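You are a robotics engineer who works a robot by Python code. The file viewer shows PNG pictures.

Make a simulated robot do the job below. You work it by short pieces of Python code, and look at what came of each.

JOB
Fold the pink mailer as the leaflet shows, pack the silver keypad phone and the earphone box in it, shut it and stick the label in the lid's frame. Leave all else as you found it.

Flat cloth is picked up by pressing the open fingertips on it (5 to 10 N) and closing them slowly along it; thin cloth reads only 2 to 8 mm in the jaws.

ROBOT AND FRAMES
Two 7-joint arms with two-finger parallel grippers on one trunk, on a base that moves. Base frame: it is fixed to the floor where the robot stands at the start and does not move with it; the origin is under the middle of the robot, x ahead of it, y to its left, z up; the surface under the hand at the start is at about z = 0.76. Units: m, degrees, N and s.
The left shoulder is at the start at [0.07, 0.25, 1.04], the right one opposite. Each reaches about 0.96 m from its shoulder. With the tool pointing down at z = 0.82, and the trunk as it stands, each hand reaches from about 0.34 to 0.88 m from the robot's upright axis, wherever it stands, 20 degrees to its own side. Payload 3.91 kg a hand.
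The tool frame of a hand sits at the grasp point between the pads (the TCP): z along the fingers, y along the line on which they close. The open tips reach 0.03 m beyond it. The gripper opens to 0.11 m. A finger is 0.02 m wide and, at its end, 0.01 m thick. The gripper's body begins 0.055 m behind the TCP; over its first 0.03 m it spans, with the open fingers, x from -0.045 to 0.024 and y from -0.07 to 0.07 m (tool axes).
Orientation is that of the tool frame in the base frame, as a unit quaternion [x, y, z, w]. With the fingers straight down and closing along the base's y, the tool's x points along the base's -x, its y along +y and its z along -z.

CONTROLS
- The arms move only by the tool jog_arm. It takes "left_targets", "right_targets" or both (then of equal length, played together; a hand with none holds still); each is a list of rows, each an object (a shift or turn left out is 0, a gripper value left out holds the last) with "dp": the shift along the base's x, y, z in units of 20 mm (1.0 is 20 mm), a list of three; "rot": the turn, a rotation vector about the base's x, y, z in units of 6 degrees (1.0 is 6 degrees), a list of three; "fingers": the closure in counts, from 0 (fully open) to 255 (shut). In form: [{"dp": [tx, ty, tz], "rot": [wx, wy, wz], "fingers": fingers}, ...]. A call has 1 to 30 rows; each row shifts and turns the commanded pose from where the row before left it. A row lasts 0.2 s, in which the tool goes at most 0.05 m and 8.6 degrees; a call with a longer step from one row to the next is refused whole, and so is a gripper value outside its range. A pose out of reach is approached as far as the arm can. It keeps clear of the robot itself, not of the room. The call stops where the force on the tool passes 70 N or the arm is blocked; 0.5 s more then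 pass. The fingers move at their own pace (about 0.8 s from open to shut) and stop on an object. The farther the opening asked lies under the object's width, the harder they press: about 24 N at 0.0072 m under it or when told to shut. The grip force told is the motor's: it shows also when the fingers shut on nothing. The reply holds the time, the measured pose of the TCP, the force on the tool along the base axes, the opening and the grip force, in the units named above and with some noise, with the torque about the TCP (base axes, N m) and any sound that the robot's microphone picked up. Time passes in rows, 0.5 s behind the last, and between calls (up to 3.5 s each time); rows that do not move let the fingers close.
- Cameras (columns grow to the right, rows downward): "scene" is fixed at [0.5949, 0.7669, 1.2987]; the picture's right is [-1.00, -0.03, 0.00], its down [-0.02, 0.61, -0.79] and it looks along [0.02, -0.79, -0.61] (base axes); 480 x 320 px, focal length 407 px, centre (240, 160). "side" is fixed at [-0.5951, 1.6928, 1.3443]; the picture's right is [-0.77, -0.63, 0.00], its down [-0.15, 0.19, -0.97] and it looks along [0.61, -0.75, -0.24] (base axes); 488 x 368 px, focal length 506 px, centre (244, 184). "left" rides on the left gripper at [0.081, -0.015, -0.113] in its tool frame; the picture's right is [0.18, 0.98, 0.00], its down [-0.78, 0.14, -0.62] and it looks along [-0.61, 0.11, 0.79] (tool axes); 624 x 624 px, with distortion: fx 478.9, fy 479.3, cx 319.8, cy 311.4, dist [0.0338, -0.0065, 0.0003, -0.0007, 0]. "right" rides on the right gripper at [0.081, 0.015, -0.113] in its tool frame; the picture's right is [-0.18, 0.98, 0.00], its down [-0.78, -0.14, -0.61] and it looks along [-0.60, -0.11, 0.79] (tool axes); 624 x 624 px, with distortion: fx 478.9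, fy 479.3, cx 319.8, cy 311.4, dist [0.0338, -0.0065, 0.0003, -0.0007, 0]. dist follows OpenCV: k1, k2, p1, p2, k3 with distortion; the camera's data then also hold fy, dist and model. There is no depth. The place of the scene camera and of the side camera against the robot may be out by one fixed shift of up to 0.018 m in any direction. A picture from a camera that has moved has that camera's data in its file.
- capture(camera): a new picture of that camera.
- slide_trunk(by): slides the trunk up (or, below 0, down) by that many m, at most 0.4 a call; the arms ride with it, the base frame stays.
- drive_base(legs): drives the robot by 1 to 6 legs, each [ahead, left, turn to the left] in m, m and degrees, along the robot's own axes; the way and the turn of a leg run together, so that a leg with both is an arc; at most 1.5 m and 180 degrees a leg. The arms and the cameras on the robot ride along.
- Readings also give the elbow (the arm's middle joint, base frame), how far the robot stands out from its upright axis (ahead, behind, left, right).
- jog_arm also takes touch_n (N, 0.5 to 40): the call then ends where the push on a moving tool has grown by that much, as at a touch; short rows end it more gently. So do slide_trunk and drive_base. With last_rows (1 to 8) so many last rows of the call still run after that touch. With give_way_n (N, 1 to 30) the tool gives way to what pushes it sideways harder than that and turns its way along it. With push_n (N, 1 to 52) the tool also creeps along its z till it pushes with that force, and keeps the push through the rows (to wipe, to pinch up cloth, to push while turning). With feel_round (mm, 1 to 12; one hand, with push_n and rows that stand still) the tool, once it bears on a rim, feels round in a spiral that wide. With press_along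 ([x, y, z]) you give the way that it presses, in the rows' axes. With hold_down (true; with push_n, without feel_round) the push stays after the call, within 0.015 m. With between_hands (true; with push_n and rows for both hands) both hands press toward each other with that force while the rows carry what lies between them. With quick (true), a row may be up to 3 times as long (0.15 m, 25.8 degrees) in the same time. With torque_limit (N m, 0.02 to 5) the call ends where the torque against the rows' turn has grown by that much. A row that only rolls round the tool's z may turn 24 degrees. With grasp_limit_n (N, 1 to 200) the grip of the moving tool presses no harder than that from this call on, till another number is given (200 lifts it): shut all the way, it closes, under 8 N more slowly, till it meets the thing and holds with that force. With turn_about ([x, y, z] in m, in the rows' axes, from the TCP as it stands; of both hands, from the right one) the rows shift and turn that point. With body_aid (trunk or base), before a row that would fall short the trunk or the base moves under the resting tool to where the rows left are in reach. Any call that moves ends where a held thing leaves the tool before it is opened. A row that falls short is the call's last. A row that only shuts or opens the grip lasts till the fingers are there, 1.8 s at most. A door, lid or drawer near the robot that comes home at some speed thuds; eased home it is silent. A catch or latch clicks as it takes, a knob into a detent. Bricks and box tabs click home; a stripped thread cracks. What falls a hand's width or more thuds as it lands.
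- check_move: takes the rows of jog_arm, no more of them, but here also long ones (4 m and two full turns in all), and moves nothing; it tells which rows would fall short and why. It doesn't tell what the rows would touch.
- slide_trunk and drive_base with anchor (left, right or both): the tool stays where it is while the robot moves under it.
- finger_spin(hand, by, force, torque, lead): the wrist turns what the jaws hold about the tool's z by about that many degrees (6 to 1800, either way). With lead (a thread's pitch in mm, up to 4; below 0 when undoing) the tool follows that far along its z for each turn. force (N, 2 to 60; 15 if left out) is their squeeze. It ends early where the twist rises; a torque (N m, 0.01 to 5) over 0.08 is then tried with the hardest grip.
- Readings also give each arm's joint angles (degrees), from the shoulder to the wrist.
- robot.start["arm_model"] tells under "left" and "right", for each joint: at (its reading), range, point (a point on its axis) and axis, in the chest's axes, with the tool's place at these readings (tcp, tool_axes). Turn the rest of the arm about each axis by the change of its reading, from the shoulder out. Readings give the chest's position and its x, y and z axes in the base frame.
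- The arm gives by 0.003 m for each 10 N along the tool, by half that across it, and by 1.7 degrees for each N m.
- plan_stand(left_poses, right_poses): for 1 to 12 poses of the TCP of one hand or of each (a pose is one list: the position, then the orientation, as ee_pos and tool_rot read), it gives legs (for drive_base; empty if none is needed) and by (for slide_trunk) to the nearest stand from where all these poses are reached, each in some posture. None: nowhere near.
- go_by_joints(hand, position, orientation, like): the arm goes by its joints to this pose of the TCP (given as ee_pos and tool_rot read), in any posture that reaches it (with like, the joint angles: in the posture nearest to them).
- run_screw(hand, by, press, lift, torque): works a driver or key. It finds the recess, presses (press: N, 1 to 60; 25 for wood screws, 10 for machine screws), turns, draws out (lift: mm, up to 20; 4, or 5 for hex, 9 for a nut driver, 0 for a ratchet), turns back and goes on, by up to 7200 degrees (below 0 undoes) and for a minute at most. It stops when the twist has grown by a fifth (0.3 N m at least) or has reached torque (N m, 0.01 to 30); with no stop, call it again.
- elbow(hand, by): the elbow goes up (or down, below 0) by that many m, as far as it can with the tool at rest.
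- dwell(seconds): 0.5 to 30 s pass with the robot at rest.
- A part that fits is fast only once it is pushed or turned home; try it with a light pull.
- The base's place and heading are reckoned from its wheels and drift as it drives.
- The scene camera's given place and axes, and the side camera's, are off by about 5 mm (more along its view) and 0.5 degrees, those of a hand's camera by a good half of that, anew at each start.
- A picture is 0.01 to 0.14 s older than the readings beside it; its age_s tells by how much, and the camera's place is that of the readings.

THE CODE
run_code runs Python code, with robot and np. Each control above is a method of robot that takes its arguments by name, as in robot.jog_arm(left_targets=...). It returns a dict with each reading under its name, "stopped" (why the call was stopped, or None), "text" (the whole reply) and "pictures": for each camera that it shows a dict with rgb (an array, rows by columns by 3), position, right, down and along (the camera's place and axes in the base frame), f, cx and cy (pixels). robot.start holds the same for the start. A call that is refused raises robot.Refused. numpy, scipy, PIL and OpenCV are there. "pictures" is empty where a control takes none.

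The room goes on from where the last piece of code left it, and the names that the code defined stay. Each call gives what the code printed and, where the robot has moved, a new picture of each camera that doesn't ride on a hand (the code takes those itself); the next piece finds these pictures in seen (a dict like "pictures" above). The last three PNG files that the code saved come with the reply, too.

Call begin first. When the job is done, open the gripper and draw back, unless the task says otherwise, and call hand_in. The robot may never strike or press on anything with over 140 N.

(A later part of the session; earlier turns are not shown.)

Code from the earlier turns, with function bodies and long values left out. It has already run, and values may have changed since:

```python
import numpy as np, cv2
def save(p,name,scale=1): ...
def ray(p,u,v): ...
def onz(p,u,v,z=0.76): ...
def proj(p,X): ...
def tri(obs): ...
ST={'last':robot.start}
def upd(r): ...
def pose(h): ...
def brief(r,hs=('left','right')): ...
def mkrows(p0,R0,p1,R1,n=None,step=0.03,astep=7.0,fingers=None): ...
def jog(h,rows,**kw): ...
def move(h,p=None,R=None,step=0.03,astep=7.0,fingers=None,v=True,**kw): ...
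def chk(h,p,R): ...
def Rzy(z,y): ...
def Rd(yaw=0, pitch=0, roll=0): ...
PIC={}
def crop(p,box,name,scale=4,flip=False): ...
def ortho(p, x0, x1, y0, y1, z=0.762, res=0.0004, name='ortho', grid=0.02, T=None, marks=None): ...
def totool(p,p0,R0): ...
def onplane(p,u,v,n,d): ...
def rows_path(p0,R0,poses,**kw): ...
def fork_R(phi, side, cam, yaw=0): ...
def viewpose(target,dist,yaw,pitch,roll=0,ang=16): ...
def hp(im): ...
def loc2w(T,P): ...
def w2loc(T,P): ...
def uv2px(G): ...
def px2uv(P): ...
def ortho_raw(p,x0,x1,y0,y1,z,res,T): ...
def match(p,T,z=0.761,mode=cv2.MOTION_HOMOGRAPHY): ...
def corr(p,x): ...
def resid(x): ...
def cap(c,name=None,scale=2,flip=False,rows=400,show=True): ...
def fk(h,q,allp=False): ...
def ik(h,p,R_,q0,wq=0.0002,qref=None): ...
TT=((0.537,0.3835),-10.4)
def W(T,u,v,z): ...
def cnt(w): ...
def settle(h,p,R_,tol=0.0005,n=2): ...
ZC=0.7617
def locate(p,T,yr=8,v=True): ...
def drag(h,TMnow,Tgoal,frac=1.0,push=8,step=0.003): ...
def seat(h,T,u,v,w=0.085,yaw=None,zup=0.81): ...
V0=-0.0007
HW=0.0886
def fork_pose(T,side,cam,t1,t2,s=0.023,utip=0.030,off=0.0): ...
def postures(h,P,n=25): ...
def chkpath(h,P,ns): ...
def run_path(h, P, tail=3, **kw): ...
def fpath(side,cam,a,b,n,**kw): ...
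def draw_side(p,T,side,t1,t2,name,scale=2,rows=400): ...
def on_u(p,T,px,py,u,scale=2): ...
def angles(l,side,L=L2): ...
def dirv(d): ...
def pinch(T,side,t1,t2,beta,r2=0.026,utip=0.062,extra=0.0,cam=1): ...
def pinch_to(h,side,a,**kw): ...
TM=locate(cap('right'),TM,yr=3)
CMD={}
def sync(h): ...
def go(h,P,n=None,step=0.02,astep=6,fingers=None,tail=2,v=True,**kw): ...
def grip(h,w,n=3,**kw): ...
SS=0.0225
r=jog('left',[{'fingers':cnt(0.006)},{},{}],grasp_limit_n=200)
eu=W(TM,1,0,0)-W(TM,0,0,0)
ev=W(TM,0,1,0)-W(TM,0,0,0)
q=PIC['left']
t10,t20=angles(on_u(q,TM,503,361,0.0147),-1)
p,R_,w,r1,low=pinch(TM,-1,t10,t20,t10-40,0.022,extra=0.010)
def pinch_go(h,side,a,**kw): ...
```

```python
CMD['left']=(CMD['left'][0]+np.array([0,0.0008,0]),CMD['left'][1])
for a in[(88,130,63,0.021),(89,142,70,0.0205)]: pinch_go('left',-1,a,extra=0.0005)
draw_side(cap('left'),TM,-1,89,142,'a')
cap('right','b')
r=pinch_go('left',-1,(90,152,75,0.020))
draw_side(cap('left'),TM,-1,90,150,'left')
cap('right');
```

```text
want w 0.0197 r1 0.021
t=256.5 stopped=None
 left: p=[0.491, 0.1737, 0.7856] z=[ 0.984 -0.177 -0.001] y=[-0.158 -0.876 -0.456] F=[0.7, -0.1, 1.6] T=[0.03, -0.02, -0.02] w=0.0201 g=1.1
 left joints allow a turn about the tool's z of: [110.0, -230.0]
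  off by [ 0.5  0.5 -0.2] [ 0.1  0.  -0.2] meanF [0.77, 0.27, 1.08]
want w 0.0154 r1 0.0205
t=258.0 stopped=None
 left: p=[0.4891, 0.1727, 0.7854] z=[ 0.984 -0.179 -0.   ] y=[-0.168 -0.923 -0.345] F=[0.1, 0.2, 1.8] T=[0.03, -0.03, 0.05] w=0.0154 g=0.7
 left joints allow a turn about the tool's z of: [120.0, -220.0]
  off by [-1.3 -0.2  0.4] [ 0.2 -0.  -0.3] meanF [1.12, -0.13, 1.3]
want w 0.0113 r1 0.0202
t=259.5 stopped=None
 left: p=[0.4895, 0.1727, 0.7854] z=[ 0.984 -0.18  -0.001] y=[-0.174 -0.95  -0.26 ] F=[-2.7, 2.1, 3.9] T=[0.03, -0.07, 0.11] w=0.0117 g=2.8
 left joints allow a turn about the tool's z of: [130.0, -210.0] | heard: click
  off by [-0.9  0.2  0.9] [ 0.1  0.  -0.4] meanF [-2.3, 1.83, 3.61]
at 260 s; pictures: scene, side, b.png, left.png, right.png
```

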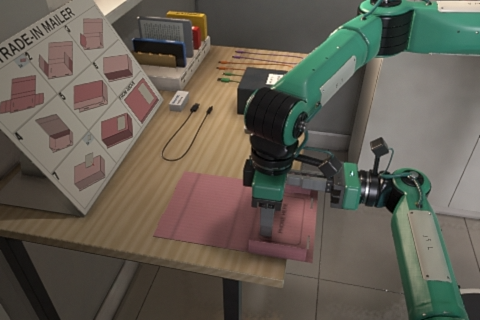

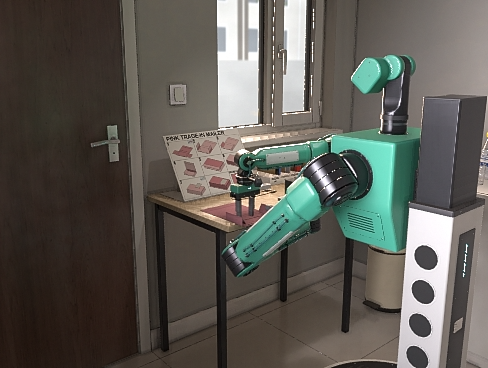

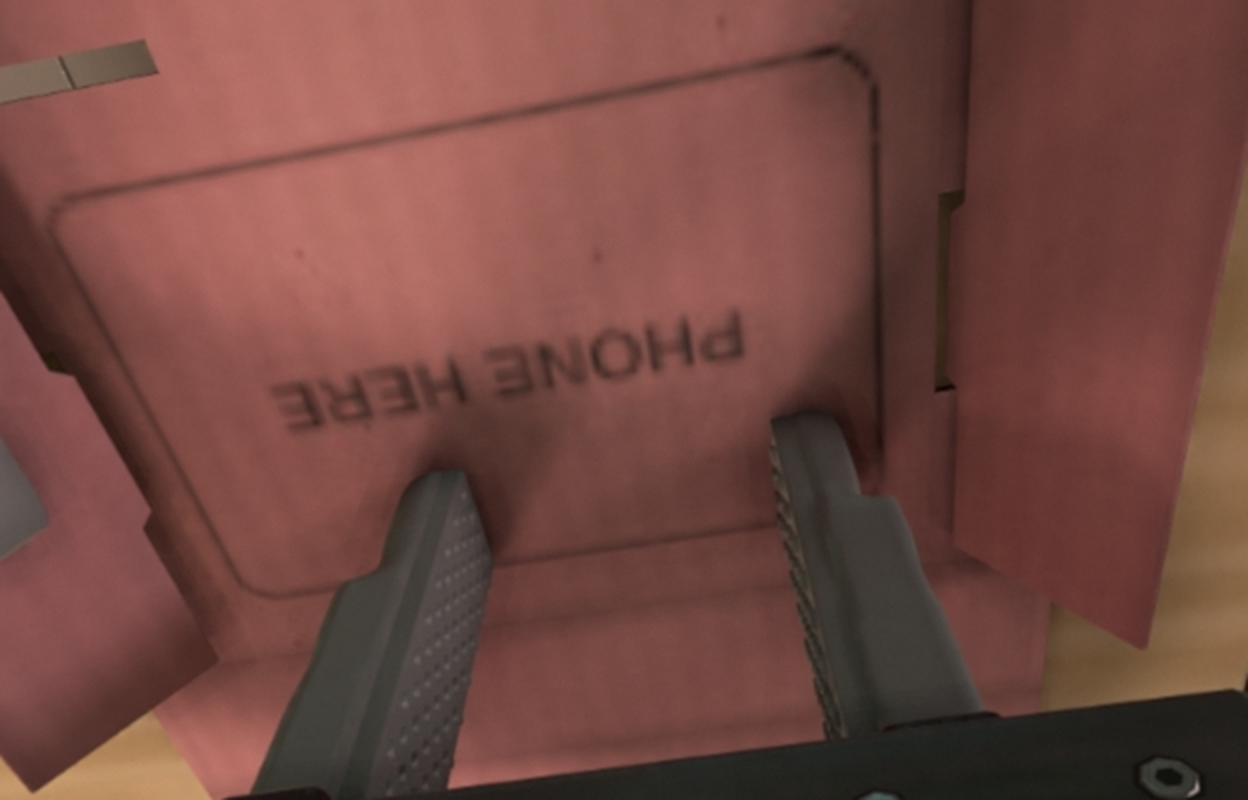

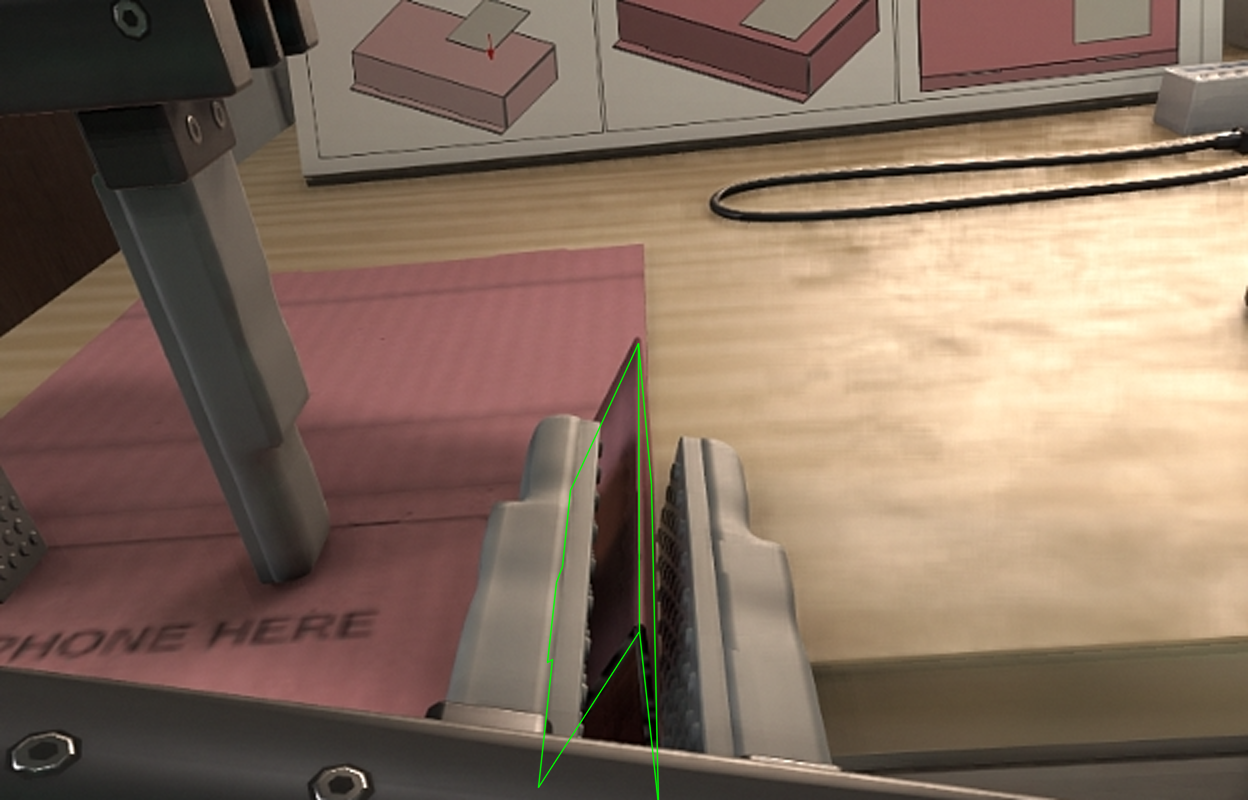

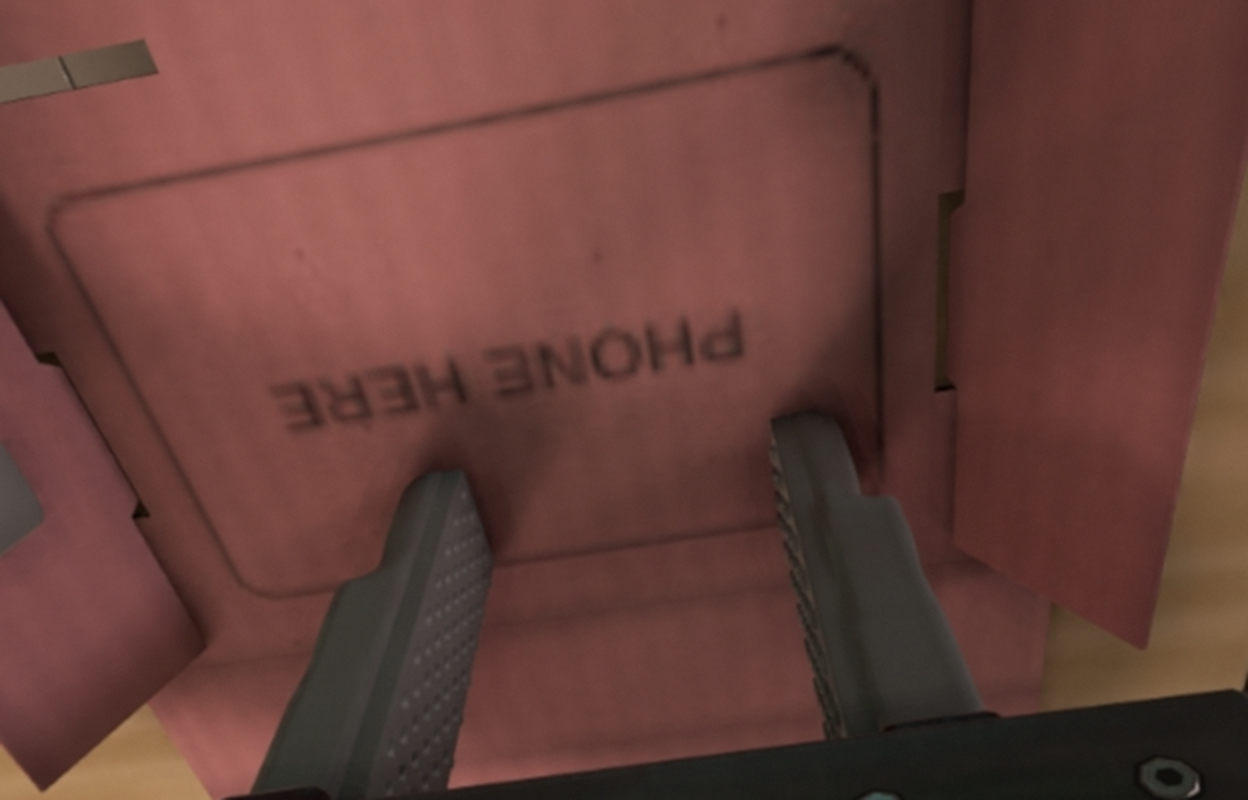

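```python
grip('left',0.03)
go('left',(CMD['left'][0]+[0,0,0.01]-eu*0.01,None),step=0.005,v=False)
go('left',(W(TM,-0.06,-0.075,0.795),fork_R(90,-1,1,TM[1])),fingers=cnt(0.09),step=0.015,tail=5)
draw_side(cap('left'),TM,-1,90,150,'left')
cap('right');
```

```text
t=261.6 stopped=None
 left: p=[0.4894, 0.1722, 0.7854] z=[ 0.983 -0.183 -0.002] y=[-0.177 -0.949 -0.26 ] F=[0.6, 0.0, 0.9] T=[0.01, -0.01, 0.02] w=0.0299 g=0.0
 left joints allow a turn about the tool's z of: [130.0, -210.0]
t=264.9 stopped=None
 left: p=[0.4005, 0.2017, 0.7956] z=[ 0.983 -0.183  0.003] y=[-0.183 -0.983 -0.   ] F=[0.1, 0.2, 0.8] T=[-0.01, -0.02, 0.02] w=0.0897 g=0.1
 left joints allow a turn about the tool's z of: [100.0, -270.0]
  off by [-1.4  1.2  0.6] [-0.  -0.2 -0.6] meanF [-0.14, 0.07, 0.17]
at 265 s; pictures: scene, side, left.png, right.png
```

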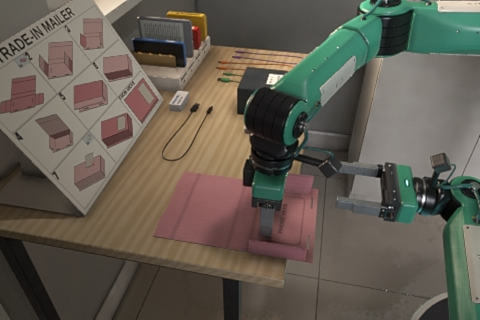

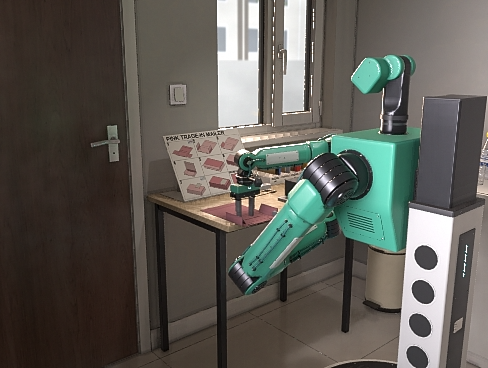

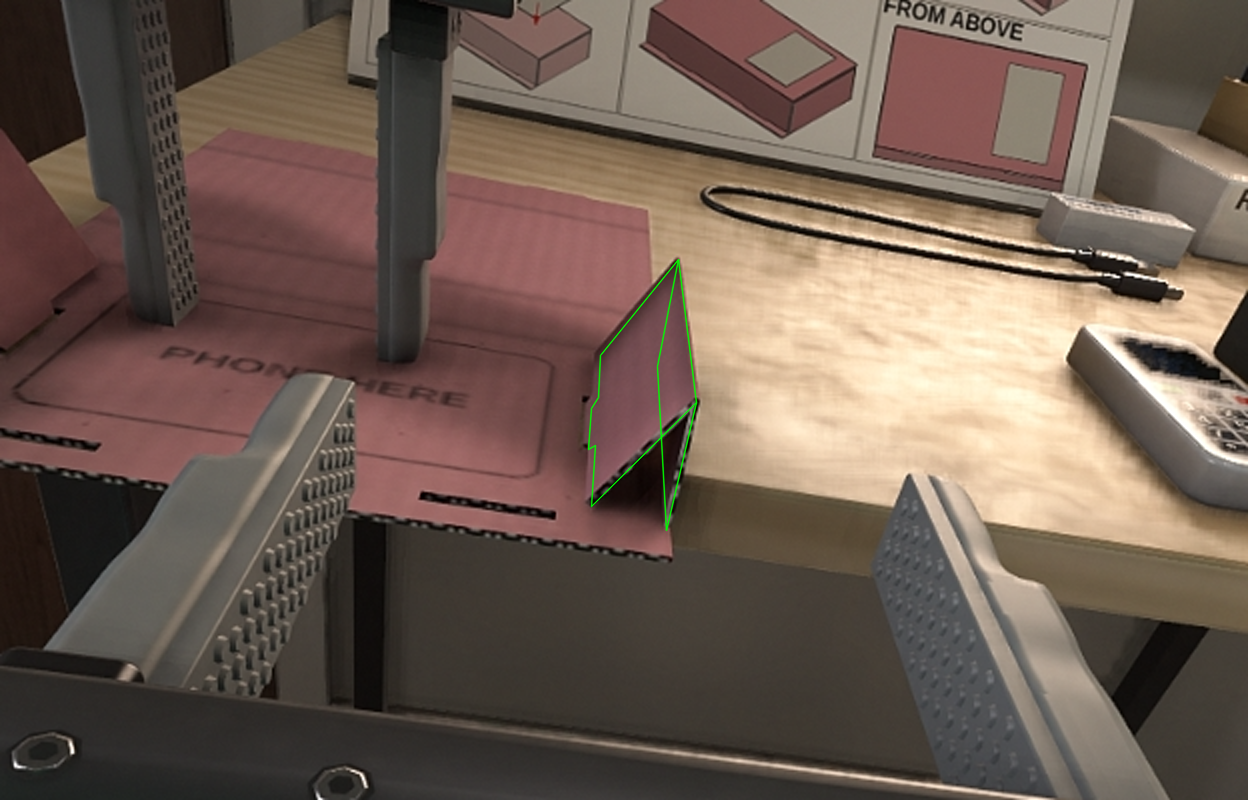

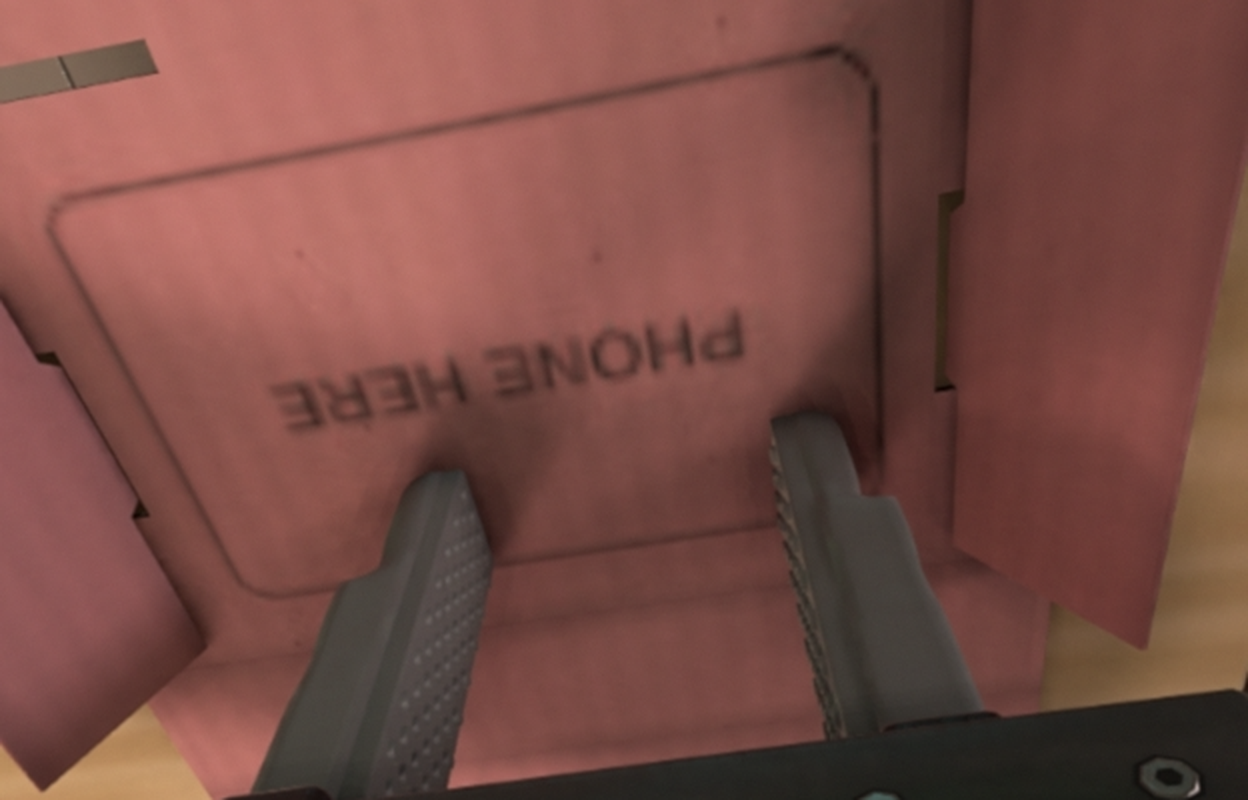

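```python
go('left',[(W(TT,-0.12,-0.05,0.80),None),(W(TT,-0.10,0.16,0.88),None)],step=0.03)
seat('right',TM,0.055,-0.015,w=0.06)
TG=(W(TT,0.005,-0.066,0)[:2],-10.4)
e=np.array(TG[0])-TM[0]
Tg=drag('right',TM,(TM[0]+e*1.0,TG[1]),1.0,push=7)
TM=locate(cap('right'),(TM[0]+e*0.85,TG[1]),yr=6)
```

```text
t=268.2 stopped=None
 left: p=[0.4684, 0.5613, 0.8777] z=[ 0.983 -0.184  0.003] y=[-0.184 -0.983  0.001] F=[-0.3, -0.1, 0.1] T=[0.01, -0.02, 0.02] w=0.0897 g=0.1
 left joints allow a turn about the tool's z of: [100.0, -360.0]
  off by [ 0.9  2.4 -2.3] [-0.1 -0.2 -0.6] meanF [0.44, 0.33, 0.29]
t=273.5 stopped=stopped in row 8 (right hand): the force on the tool changed by as much as was asked; the commanded pose now lies on the row's line, as far along as the tool got
 right: p=[0.5254, 0.2383, 0.7929] z=[ 0.004  0.002 -1.   ] y=[0.165 0.986 0.002] F=[-0.2, 0.3, 0.0] T=[0.0, 0.07, -0.01] w=0.0597 g=0.0
 right joints allow a turn about the tool's z of: [280.0, -60.0] | stopped in row 8 (right hand): the force on the tool changed by as much as was asked; the commanded pose now lies on the row's line, as far along as the tool got
t=280.8 stopped=None
 right: p=[0.5798, 0.2923, 0.7925] z=[ 0.  0. -1.] y=[0.175 0.985 0.   ] F=[-1.9, -0.7, 6.5] T=[0.03, -0.01, 0.03] w=0.0598 g=0.1
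 right joints allow a turn about the tool's z of: [290.0, -50.0]
mailer [0.5047 0.2978] -10.53 table frame [-0.0163 -0.0902] score 0.31 0.34
at 281 s; pictures: scene, side, right.png
```

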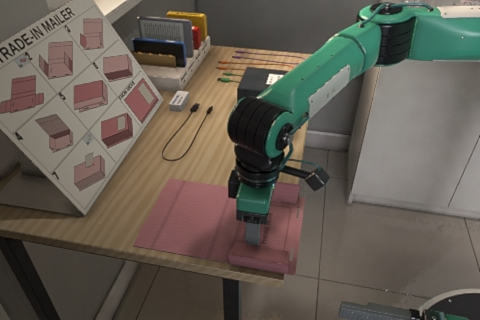

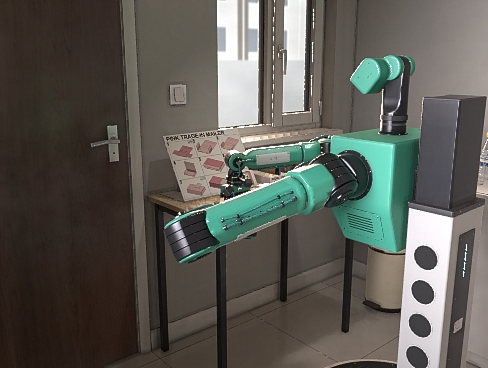

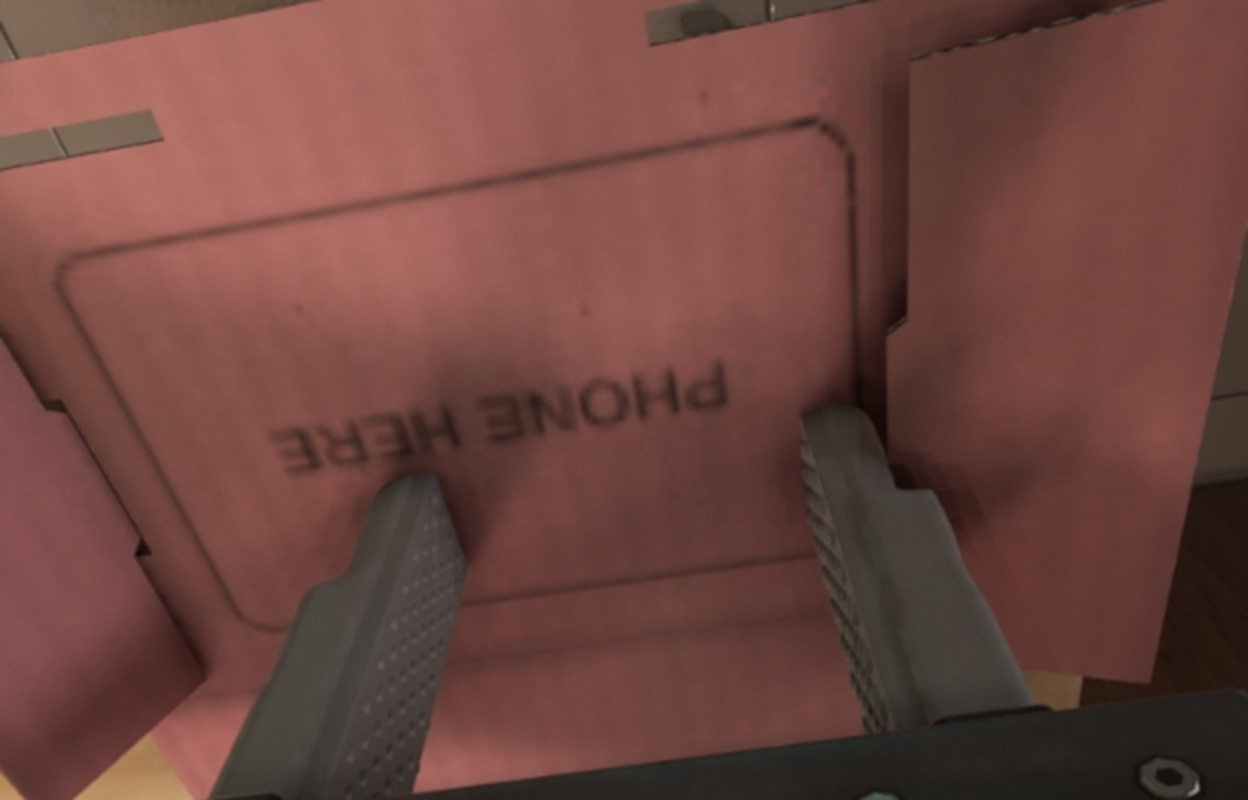

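```python
print(ST['last']['text'])
sync('right')
go('right',(CMD['right'][0]+[0,0,0.004],None),step=0.002,v=False)
go('right',(CMD['right'][0]-ev*0.02+[0,0,0.01],None),step=0.005,v=False)
go('right',(CMD['right'][0]+[0,0,0.06],None),step=0.015,v=False)
p,R_=viewpose(W(TM,0.04,0,0.76),0.28,-10.4,0)
go('right',(p,R_),fingers=0,tail=5)
TM=locate(cap('right'),TM)
ortho(PIC['right'],-0.03,0.16,-0.13,0.13,z=ZC,res=0.00025,T=TM,grid=0.01);
```

```text
t: 280.8
left_ee_pos: [0.4684, 0.5617, 0.8777]
left_tool_rot: [0.704, -0.065, 0.705, 0.065]
left_contact_force: [0.0, 0.7, 0.1]
left_torque: [0.03, 0.02, -0.01]
left_width: 0.0897
left_gripper_force: 0.0
left_joint angles: [38.8, 77.1, -70.7, 140.7, -36.7, -63.8, -77.8]
left_elbow: [0.163, 0.9372, 0.9569]
right_ee_pos: [0.5798, 0.2923, 0.7925]
right_tool_rot: [0.088, 0.996, 0.0, 0.0]
right_contact_force: [-1.9, -0.7, 6.5]
right_torque: [0.03, -0.01, 0.03]
right_width: 0.0598
right_gripper_force: 0.1
right_joint angles: [85.3, 3.7, -91.2, 66.5, -93.7, 86.6, -116.1]
right_elbow: [0.3426, 0.0066, 1.006]
right joints allow a turn about the tool's z of: [290.0, -50.0]
trunk travel left (down, up): [-0.474, 0.466]
robot x, y, heading: [-0.0755, 0.3349, -9.2]
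stands out: [0.71, 0.29, 0.71, 0.325]
chest position: [-0.0773, 0.3341, 1.0384]
chest axes: [[0.9871, -0.1599, -0.0027], [0.1599, 0.9871, -0.0014], [0.0029, 0.0009, 1.0]]
t=287.6 stopped=None
 right: p=[0.5241, 0.2924, 0.9047] z=[-0.003  0.006 -1.   ] y=[0.183 0.983 0.006] F=[-0.8, 0.3, 0.2] T=[-0.01, 0.02, 0.0] w=0.1099 g=0.1
 right joints allow a turn about the tool's z of: [280.0, -60.0]
  off by [-0.9 -1.5 -3.7] [ 0.4  0.2 -0.2] meanF [-0.12, -0.19, -0.08]
mailer [0.5033 0.2904] -10.67 table frame [-0.0163 -0.0977] score 0.66 0.69
at 288 s; pictures: scene, side, right.png, ortho.png
```

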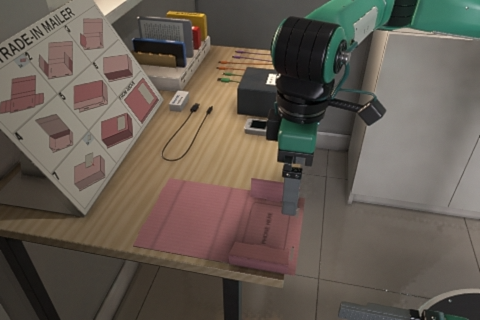

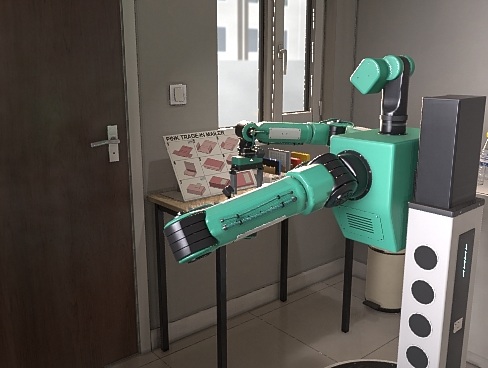

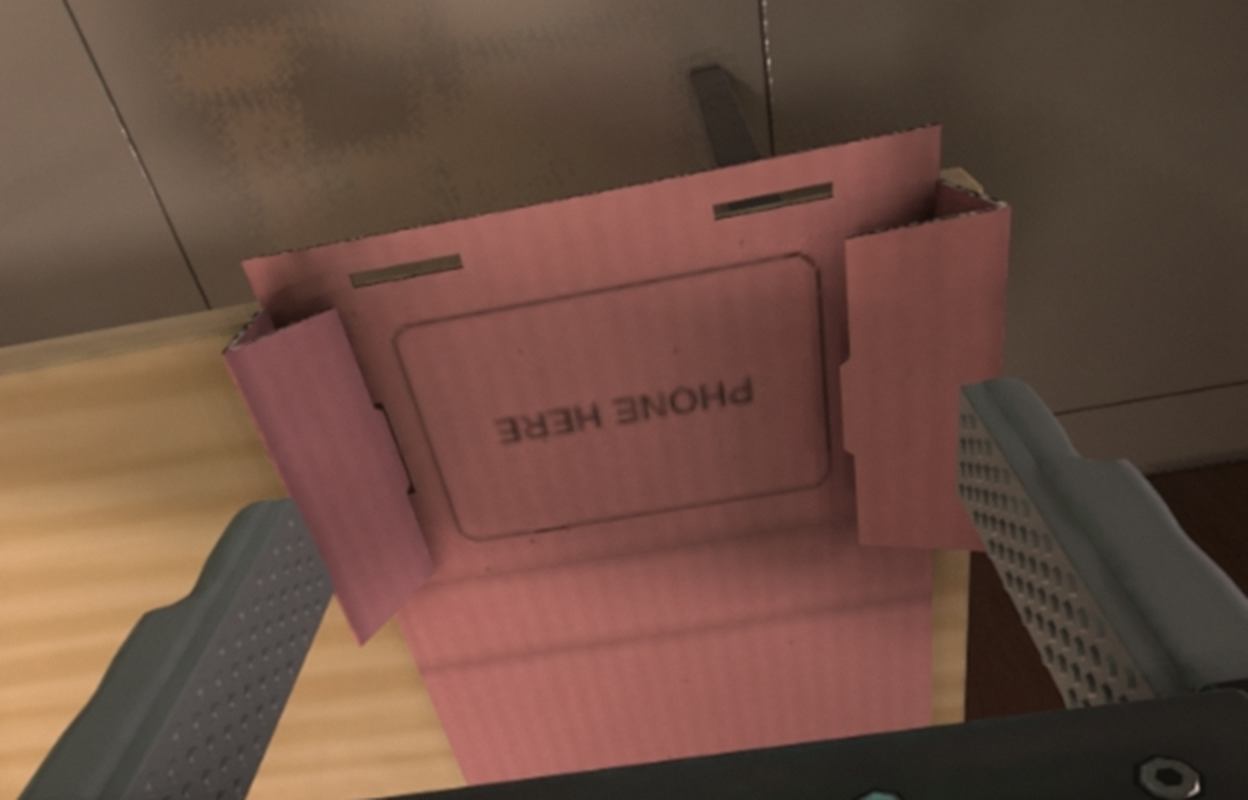

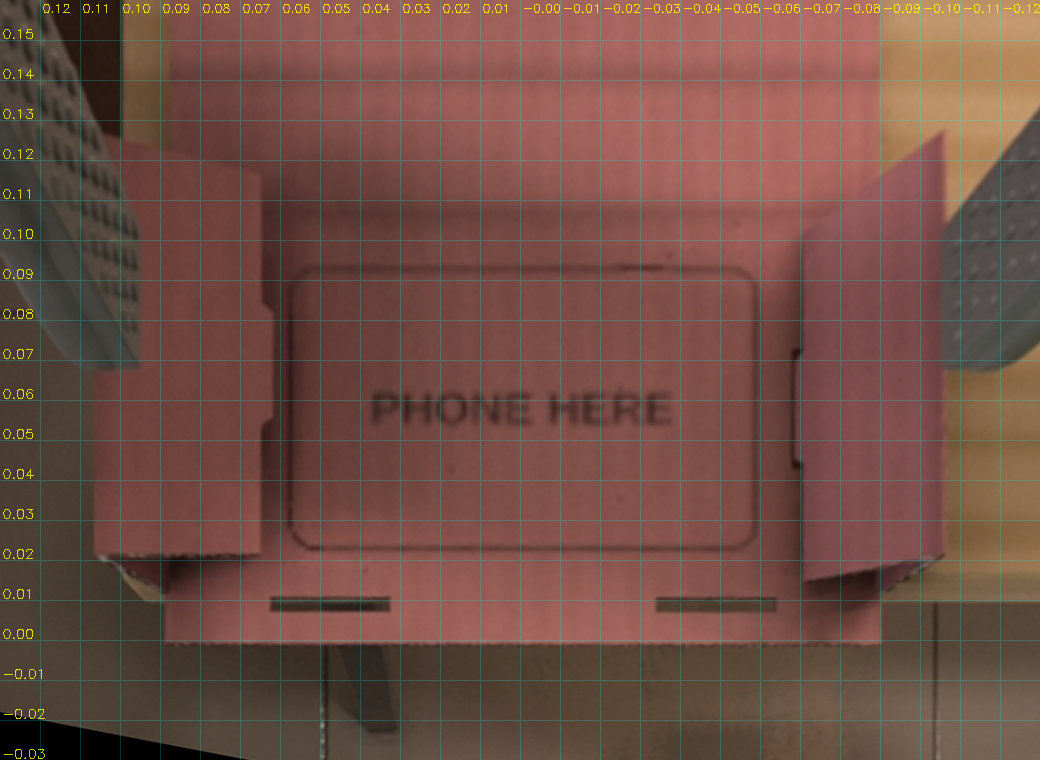

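```python
TG=(W(TT,0.002,-0.082,0)[:2],-5.4)
seat('right',TM,0.060,-0.012,w=0.055)
for k in range(3):
    e=np.array(TG[0])-TM[0]
    g=1.0 if k==0 else 1.2
    Tg=drag('right',TM,(TM[0]+e*g,TM[1]+(TG[1]-TM[1])*g*1.1),1.0,push=6,step=0.002)
    TM=locate(cap('right'),((np.array(TM[0])*0.3+0.7*np.array(Tg[0])),0.3*TM[1]+0.7*Tg[1]),yr=5)
    print('fingers at',w2loc(TM,pose('right')[0]))
    if np.linalg.norm(np.array(TG[0])-TM[0])<0.003 and abs(TG[1]-TM[1])<1: break
    if w2loc(TM,pose('right')[0])[0,1]>0.008: break
```

```text
t=293.9 stopped=stopped in row 9 (right hand): the force on the tool changed by as much as was asked; the commanded pose now lies on the row's line, as far along as the tool got
 right: p=[0.5609, 0.2662, 0.7908] z=[-0.003 -0.006 -1.   ] y=[ 0.185  0.983 -0.006] F=[-0.2, 0.0, 1.1] T=[0.03, -0.01, 0.0] w=0.0548 g=0.2
 right joints allow a turn about the tool's z of: [300.0, -50.0] | stopped in row 9 (right hand): the force on the tool changed by as much as was asked; the commanded pose now lies on the row's line, as far along as the tool got
t=298.4 stopped=None
 right: p=[0.5835, 0.2844, 0.7926] z=[ 0.  0. -1.] y=[0.086 0.996 0.   ] F=[-2.2, -1.4, 6.0] T=[-0.03, 0.05, 0.0] w=0.0546 g=0.0
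 right joints allow a turn about the tool's z of: [290.0, -50.0]
mailer [0.5176 0.2966] -8.68 table frame [-0.0033 -0.089 ] score 0.58 0.62
fingers at [[ 0.0669 -0.0021  0.7926]]
t=301.6 stopped=None
 right: p=[0.5928, 0.296, 0.7923] z=[-0.    -0.002 -1.   ] y=[ 0.01   1.    -0.002] F=[0.2, -1.7, 4.8] T=[-0.02, 0.05, -0.05] w=0.0546 g=0.1
 right joints allow a turn about the tool's z of: [300.0, -40.0]
mailer [0.5233 0.3041] -7.75 table frame [ 0.0009 -0.0805] score 0.55 0.58
fingers at [[0.0699 0.0013 0.7923]]
t=304.1 stopped=None
 right: p=[0.5922, 0.2988, 0.7933] z=[ 0.006  0.002 -1.   ] y=[-0.046  0.999  0.002] F=[-2.2, 0.6, 4.9] T=[-0.16, 0.07, -0.07] w=0.0547 g=0.4
 right joints allow a turn about the tool's z of: [300.0, -40.0]
mailer [0.5254 0.3027] -7.32 table frame [ 0.0032 -0.0815] score 0.49 0.54
fingers at [[0.0668 0.0046 0.7933]]
at 304 s; pictures: scene, side, right.png
```

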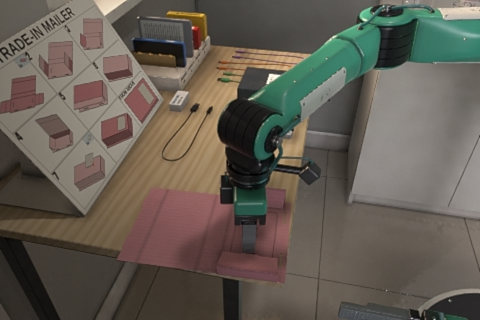

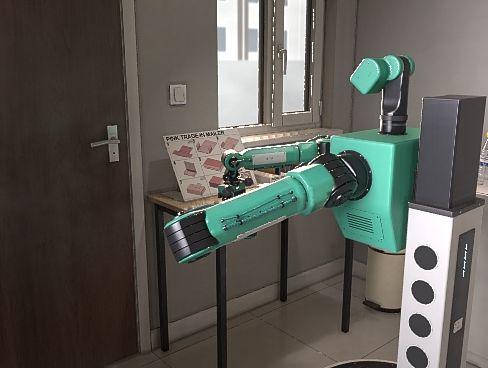

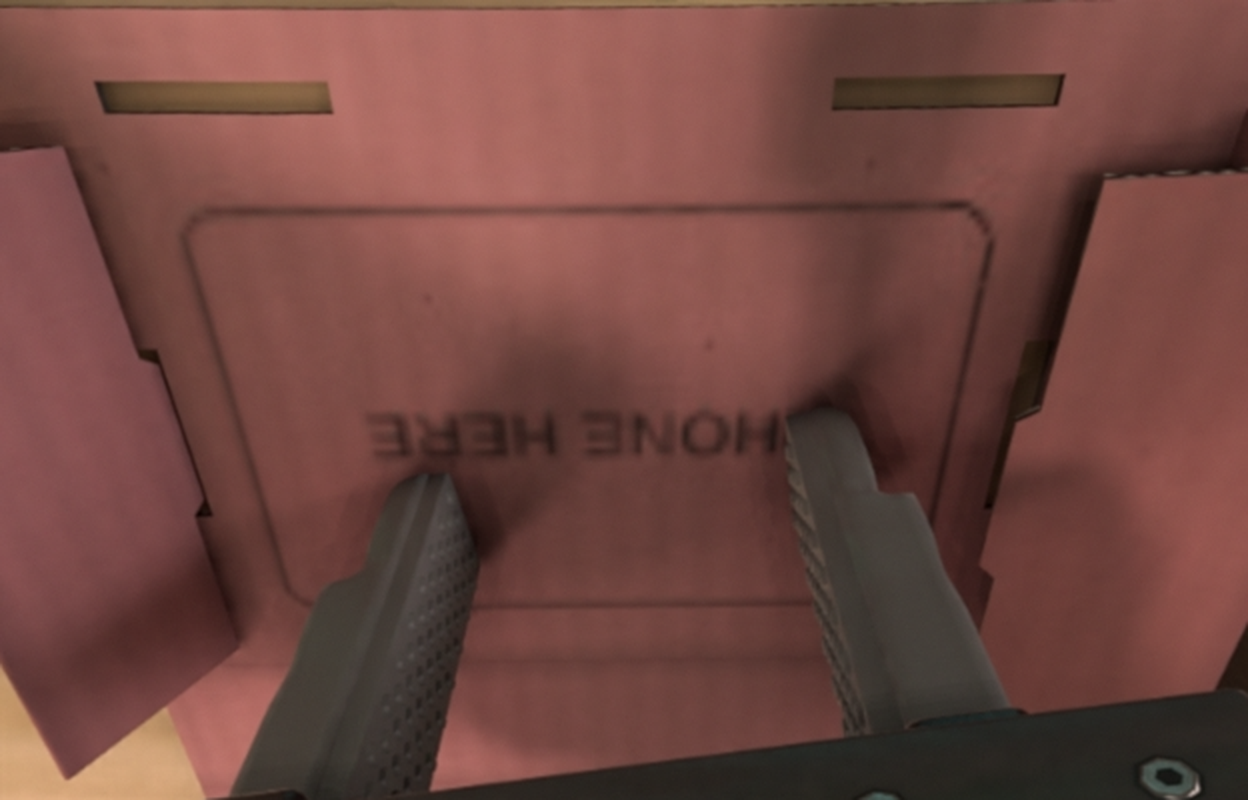

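```python
seat('right',TM,0.075,-0.015,w=0.05)
r=jog('right',[{}]*10,push_n=12,hold_down=True);brief(r,['right'])
TM=locate(cap('right'),TM,yr=3)
eu=W(TM,1,0,0)-W(TM,0,0,0);ev=W(TM,0,1,0)-W(TM,0,0,0)
sync('left')
go('left',(W(TM,-0.06,0.09,0.79),fork_R(60,1,1,TM[1])),fingers=cnt(0.06),tail=5)
cap('left');
```

```text
t=309.7 stopped=stopped in row 9 (right hand): the force on the tool changed by as much as was asked; the commanded pose now lies on the row's line, as far along as the tool got
 right: p=[0.5982, 0.2779, 0.7917] z=[-0.    -0.004 -1.   ] y=[ 0.126  0.992 -0.004] F=[-0.4, -0.3, 0.7] T=[0.01, -0.02, -0.05] w=0.0496 g=0.1
 right joints allow a turn about the tool's z of: [290.0, -40.0] | stopped in row 9 (right hand): the force on the tool changed by as much as was asked; the commanded pose now lies on the row's line, as far along as the tool got
t=311.9 stopped=None
 right: p=[0.5989, 0.2774, 0.7911] z=[-0.    -0.002 -1.   ] y=[ 0.124  0.992 -0.002] F=[-2.0, -1.2, 11.5] T=[0.07, 0.04, 0.02] w=0.0498 g=0.0
 right joints allow a turn about the tool's z of: [290.0, -40.0]
mailer [0.5242 0.3034] -7.46 table frame [ 0.0018 -0.0811] score 0.57 0.59
t=315.4 stopped=None
 left: p=[0.4751, 0.4003, 0.7894] z=[ 0.991 -0.135  0.001] y=[-0.118 -0.86   0.497] F=[0.1, 0.6, 1.7] T=[-0.01, -0.02, 0.0] w=0.0601 g=0.0
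 left joints allow a turn about the tool's z of: [160.0, -280.0]
  off by [-1.3 -0.2 -0.6] [ 0.2 -0.1 -0.3] meanF [0.05, -0.12, -0.06]
at 315 s; pictures: scene, side, right.png, left.png
```

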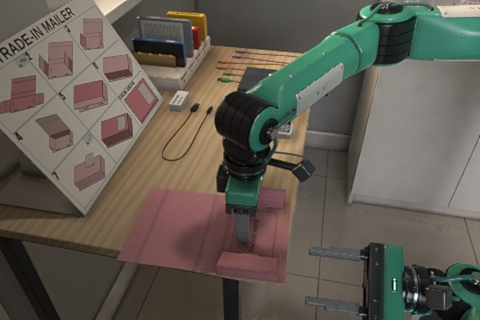

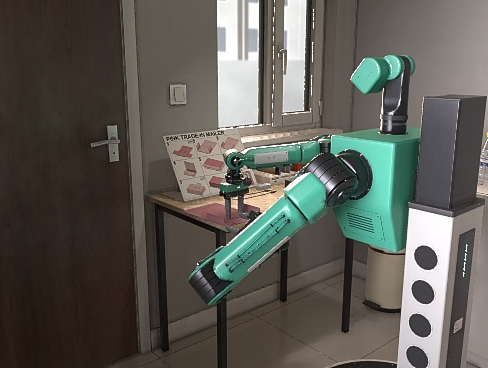

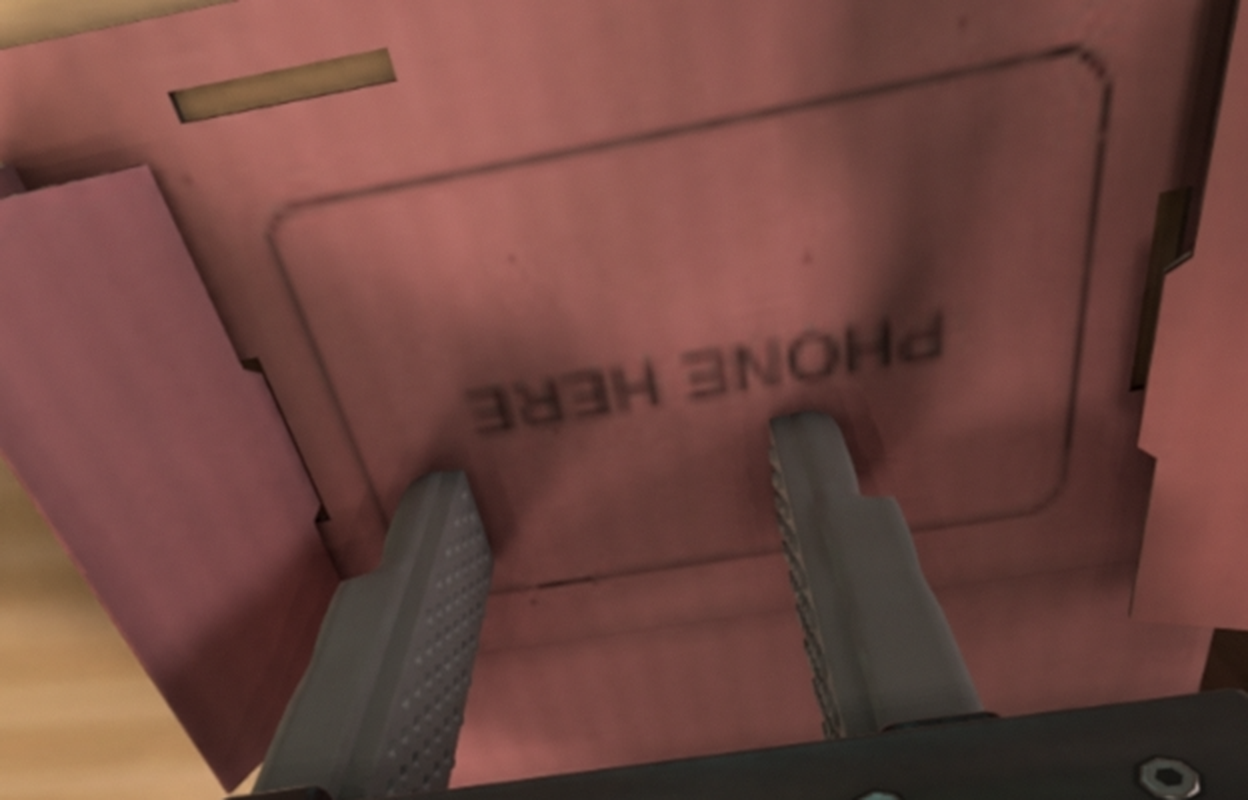

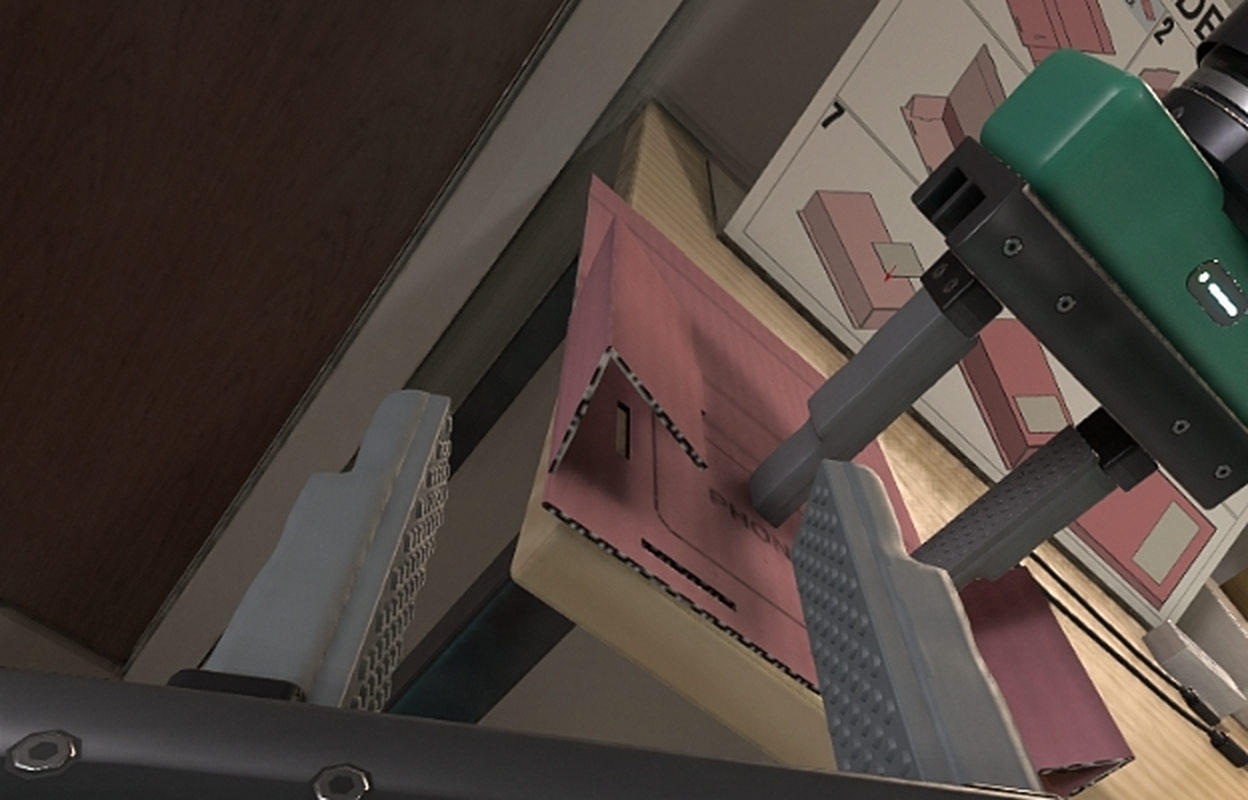

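```python
q=PIC['left']
for uv,u in(((552,471),0.0115),((611,350),0.0115),((705,466),0.0147),((544,507),0.0)):
    l=on_u(q,TM,*uv,u);print(l,angles(l,1),np.degrees(np.arctan2(l[2],(l[1]-V0)-HW)))
t10,t20=angles(on_u(q,TM,705,466,0.0147),1)
b0=t10-(180-t20)/2+4
p,R_,w,r1,low=pinch(TM,1,t10,t20,b0,0.0205,utip=-0.01,extra=0.010);print(w,r1,low)
go('left',(p,R_),fingers=cnt(w),step=0.01)
p,R_,w,r1,low=pinch(TM,1,t10,t20,b0,0.0205,utip=0.058,extra=0.010)
go('left',(p,R_),step=0.005,touch_n=4)
for a in[(82,124,56,0.0205),(88,134,65,0.0205),(89,143,70,0.0205)]: pinch_go('left',1,a,utip=0.058,extra=0.0005)
draw_side(cap('left'),TM,1,89,143,'left');cap('right');
```

```text
[0.0115 0.0893 0.0039] [-68.1 175.5] 70.01450423317351
[0.0115 0.0967 0.0334] [ 11.4 118.6] 75.28507253143613
[0.0147 0.0634 0.0251] [ 71.1 117.5] 134.31795468228236
[0.     0.0887 0.0017] [244.9 180. ] 64.93081634412118
0.031769120152619776 0.01872375017770708 0.003799756955540156
t=316.5 stopped=None
 left: p=[0.4955, 0.3995, 0.79] z=[ 0.991 -0.134 -0.001] y=[-0.092 -0.687  0.721] F=[-0.1, -1.5, -0.1] T=[-0.01, 0.02, 0.01] w=0.0321 g=0.2
 left joints allow a turn about the tool's z of: [170.0, -250.0]
  off by [-1.  -1.   1.3] [ 0.   0.1 -0.2] meanF [0.37, 0.21, -0.34]
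t=319.9 stopped=None
 left: p=[0.565, 0.3913, 0.7906] z=[ 0.991 -0.133 -0.002] y=[-0.091 -0.688  0.72 ] F=[0.1, 0.3, 1.8] T=[-0.02, 0.01, -0.01] w=0.0321 g=0.0
 left joints allow a turn about the tool's z of: [180.0, -220.0]
  off by [ 1.  -0.4  1.9] [ 0.1  0.1 -0.2] meanF [0.16, 0.11, 0.28]
want w 0.0208 r1 0.0197
t=321.4 stopped=None
 left: p=[0.5625, 0.3872, 0.7891] z=[ 0.991 -0.131  0.001] y=[-0.109 -0.82   0.562] F=[0.5, 0.7, 0.5] T=[0.01, 0.0, 0.01] w=0.021 g=0.2
 left joints allow a turn about the tool's z of: [160.0, -230.0]
  off by [-0.8  0.5  1.5] [-0.2 -0.  -0.1] meanF [0.49, 0.69, 0.15]
want w 0.018 r1 0.0205
t=322.9 stopped=None
 left: p=[0.5623, 0.3858, 0.7863] z=[ 0.991 -0.131  0.   ] y=[-0.119 -0.899  0.422] F=[-0.2, -0.3, -0.1] T=[0.03, -0.01, 0.01] w=0.0179 g=0.3
 left joints allow a turn about the tool's z of: [160.0, -240.0]
  off by [-0.7  1.3  0.5] [ 0.  -0.  -0.1] meanF [-0.18, 0.18, 0.41]
want w 0.0151 r1 0.0206
t=324.5 stopped=None
 left: p=[0.564, 0.3857, 0.7858] z=[ 0.992 -0.127  0.004] y=[-0.121 -0.933  0.339] F=[0.3, 2.1, 0.4] T=[-0.01, 0.03, 0.03] w=0.014 g=2.8
 left joints allow a turn about the tool's z of: [150.0, -250.0]
  off by [1.  1.1 1. ] [ 0.2 -0.2  0.2] meanF [-0.07, 0.69, 0.7]
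at 324 s; pictures: scene, side, left.png, right.png
```

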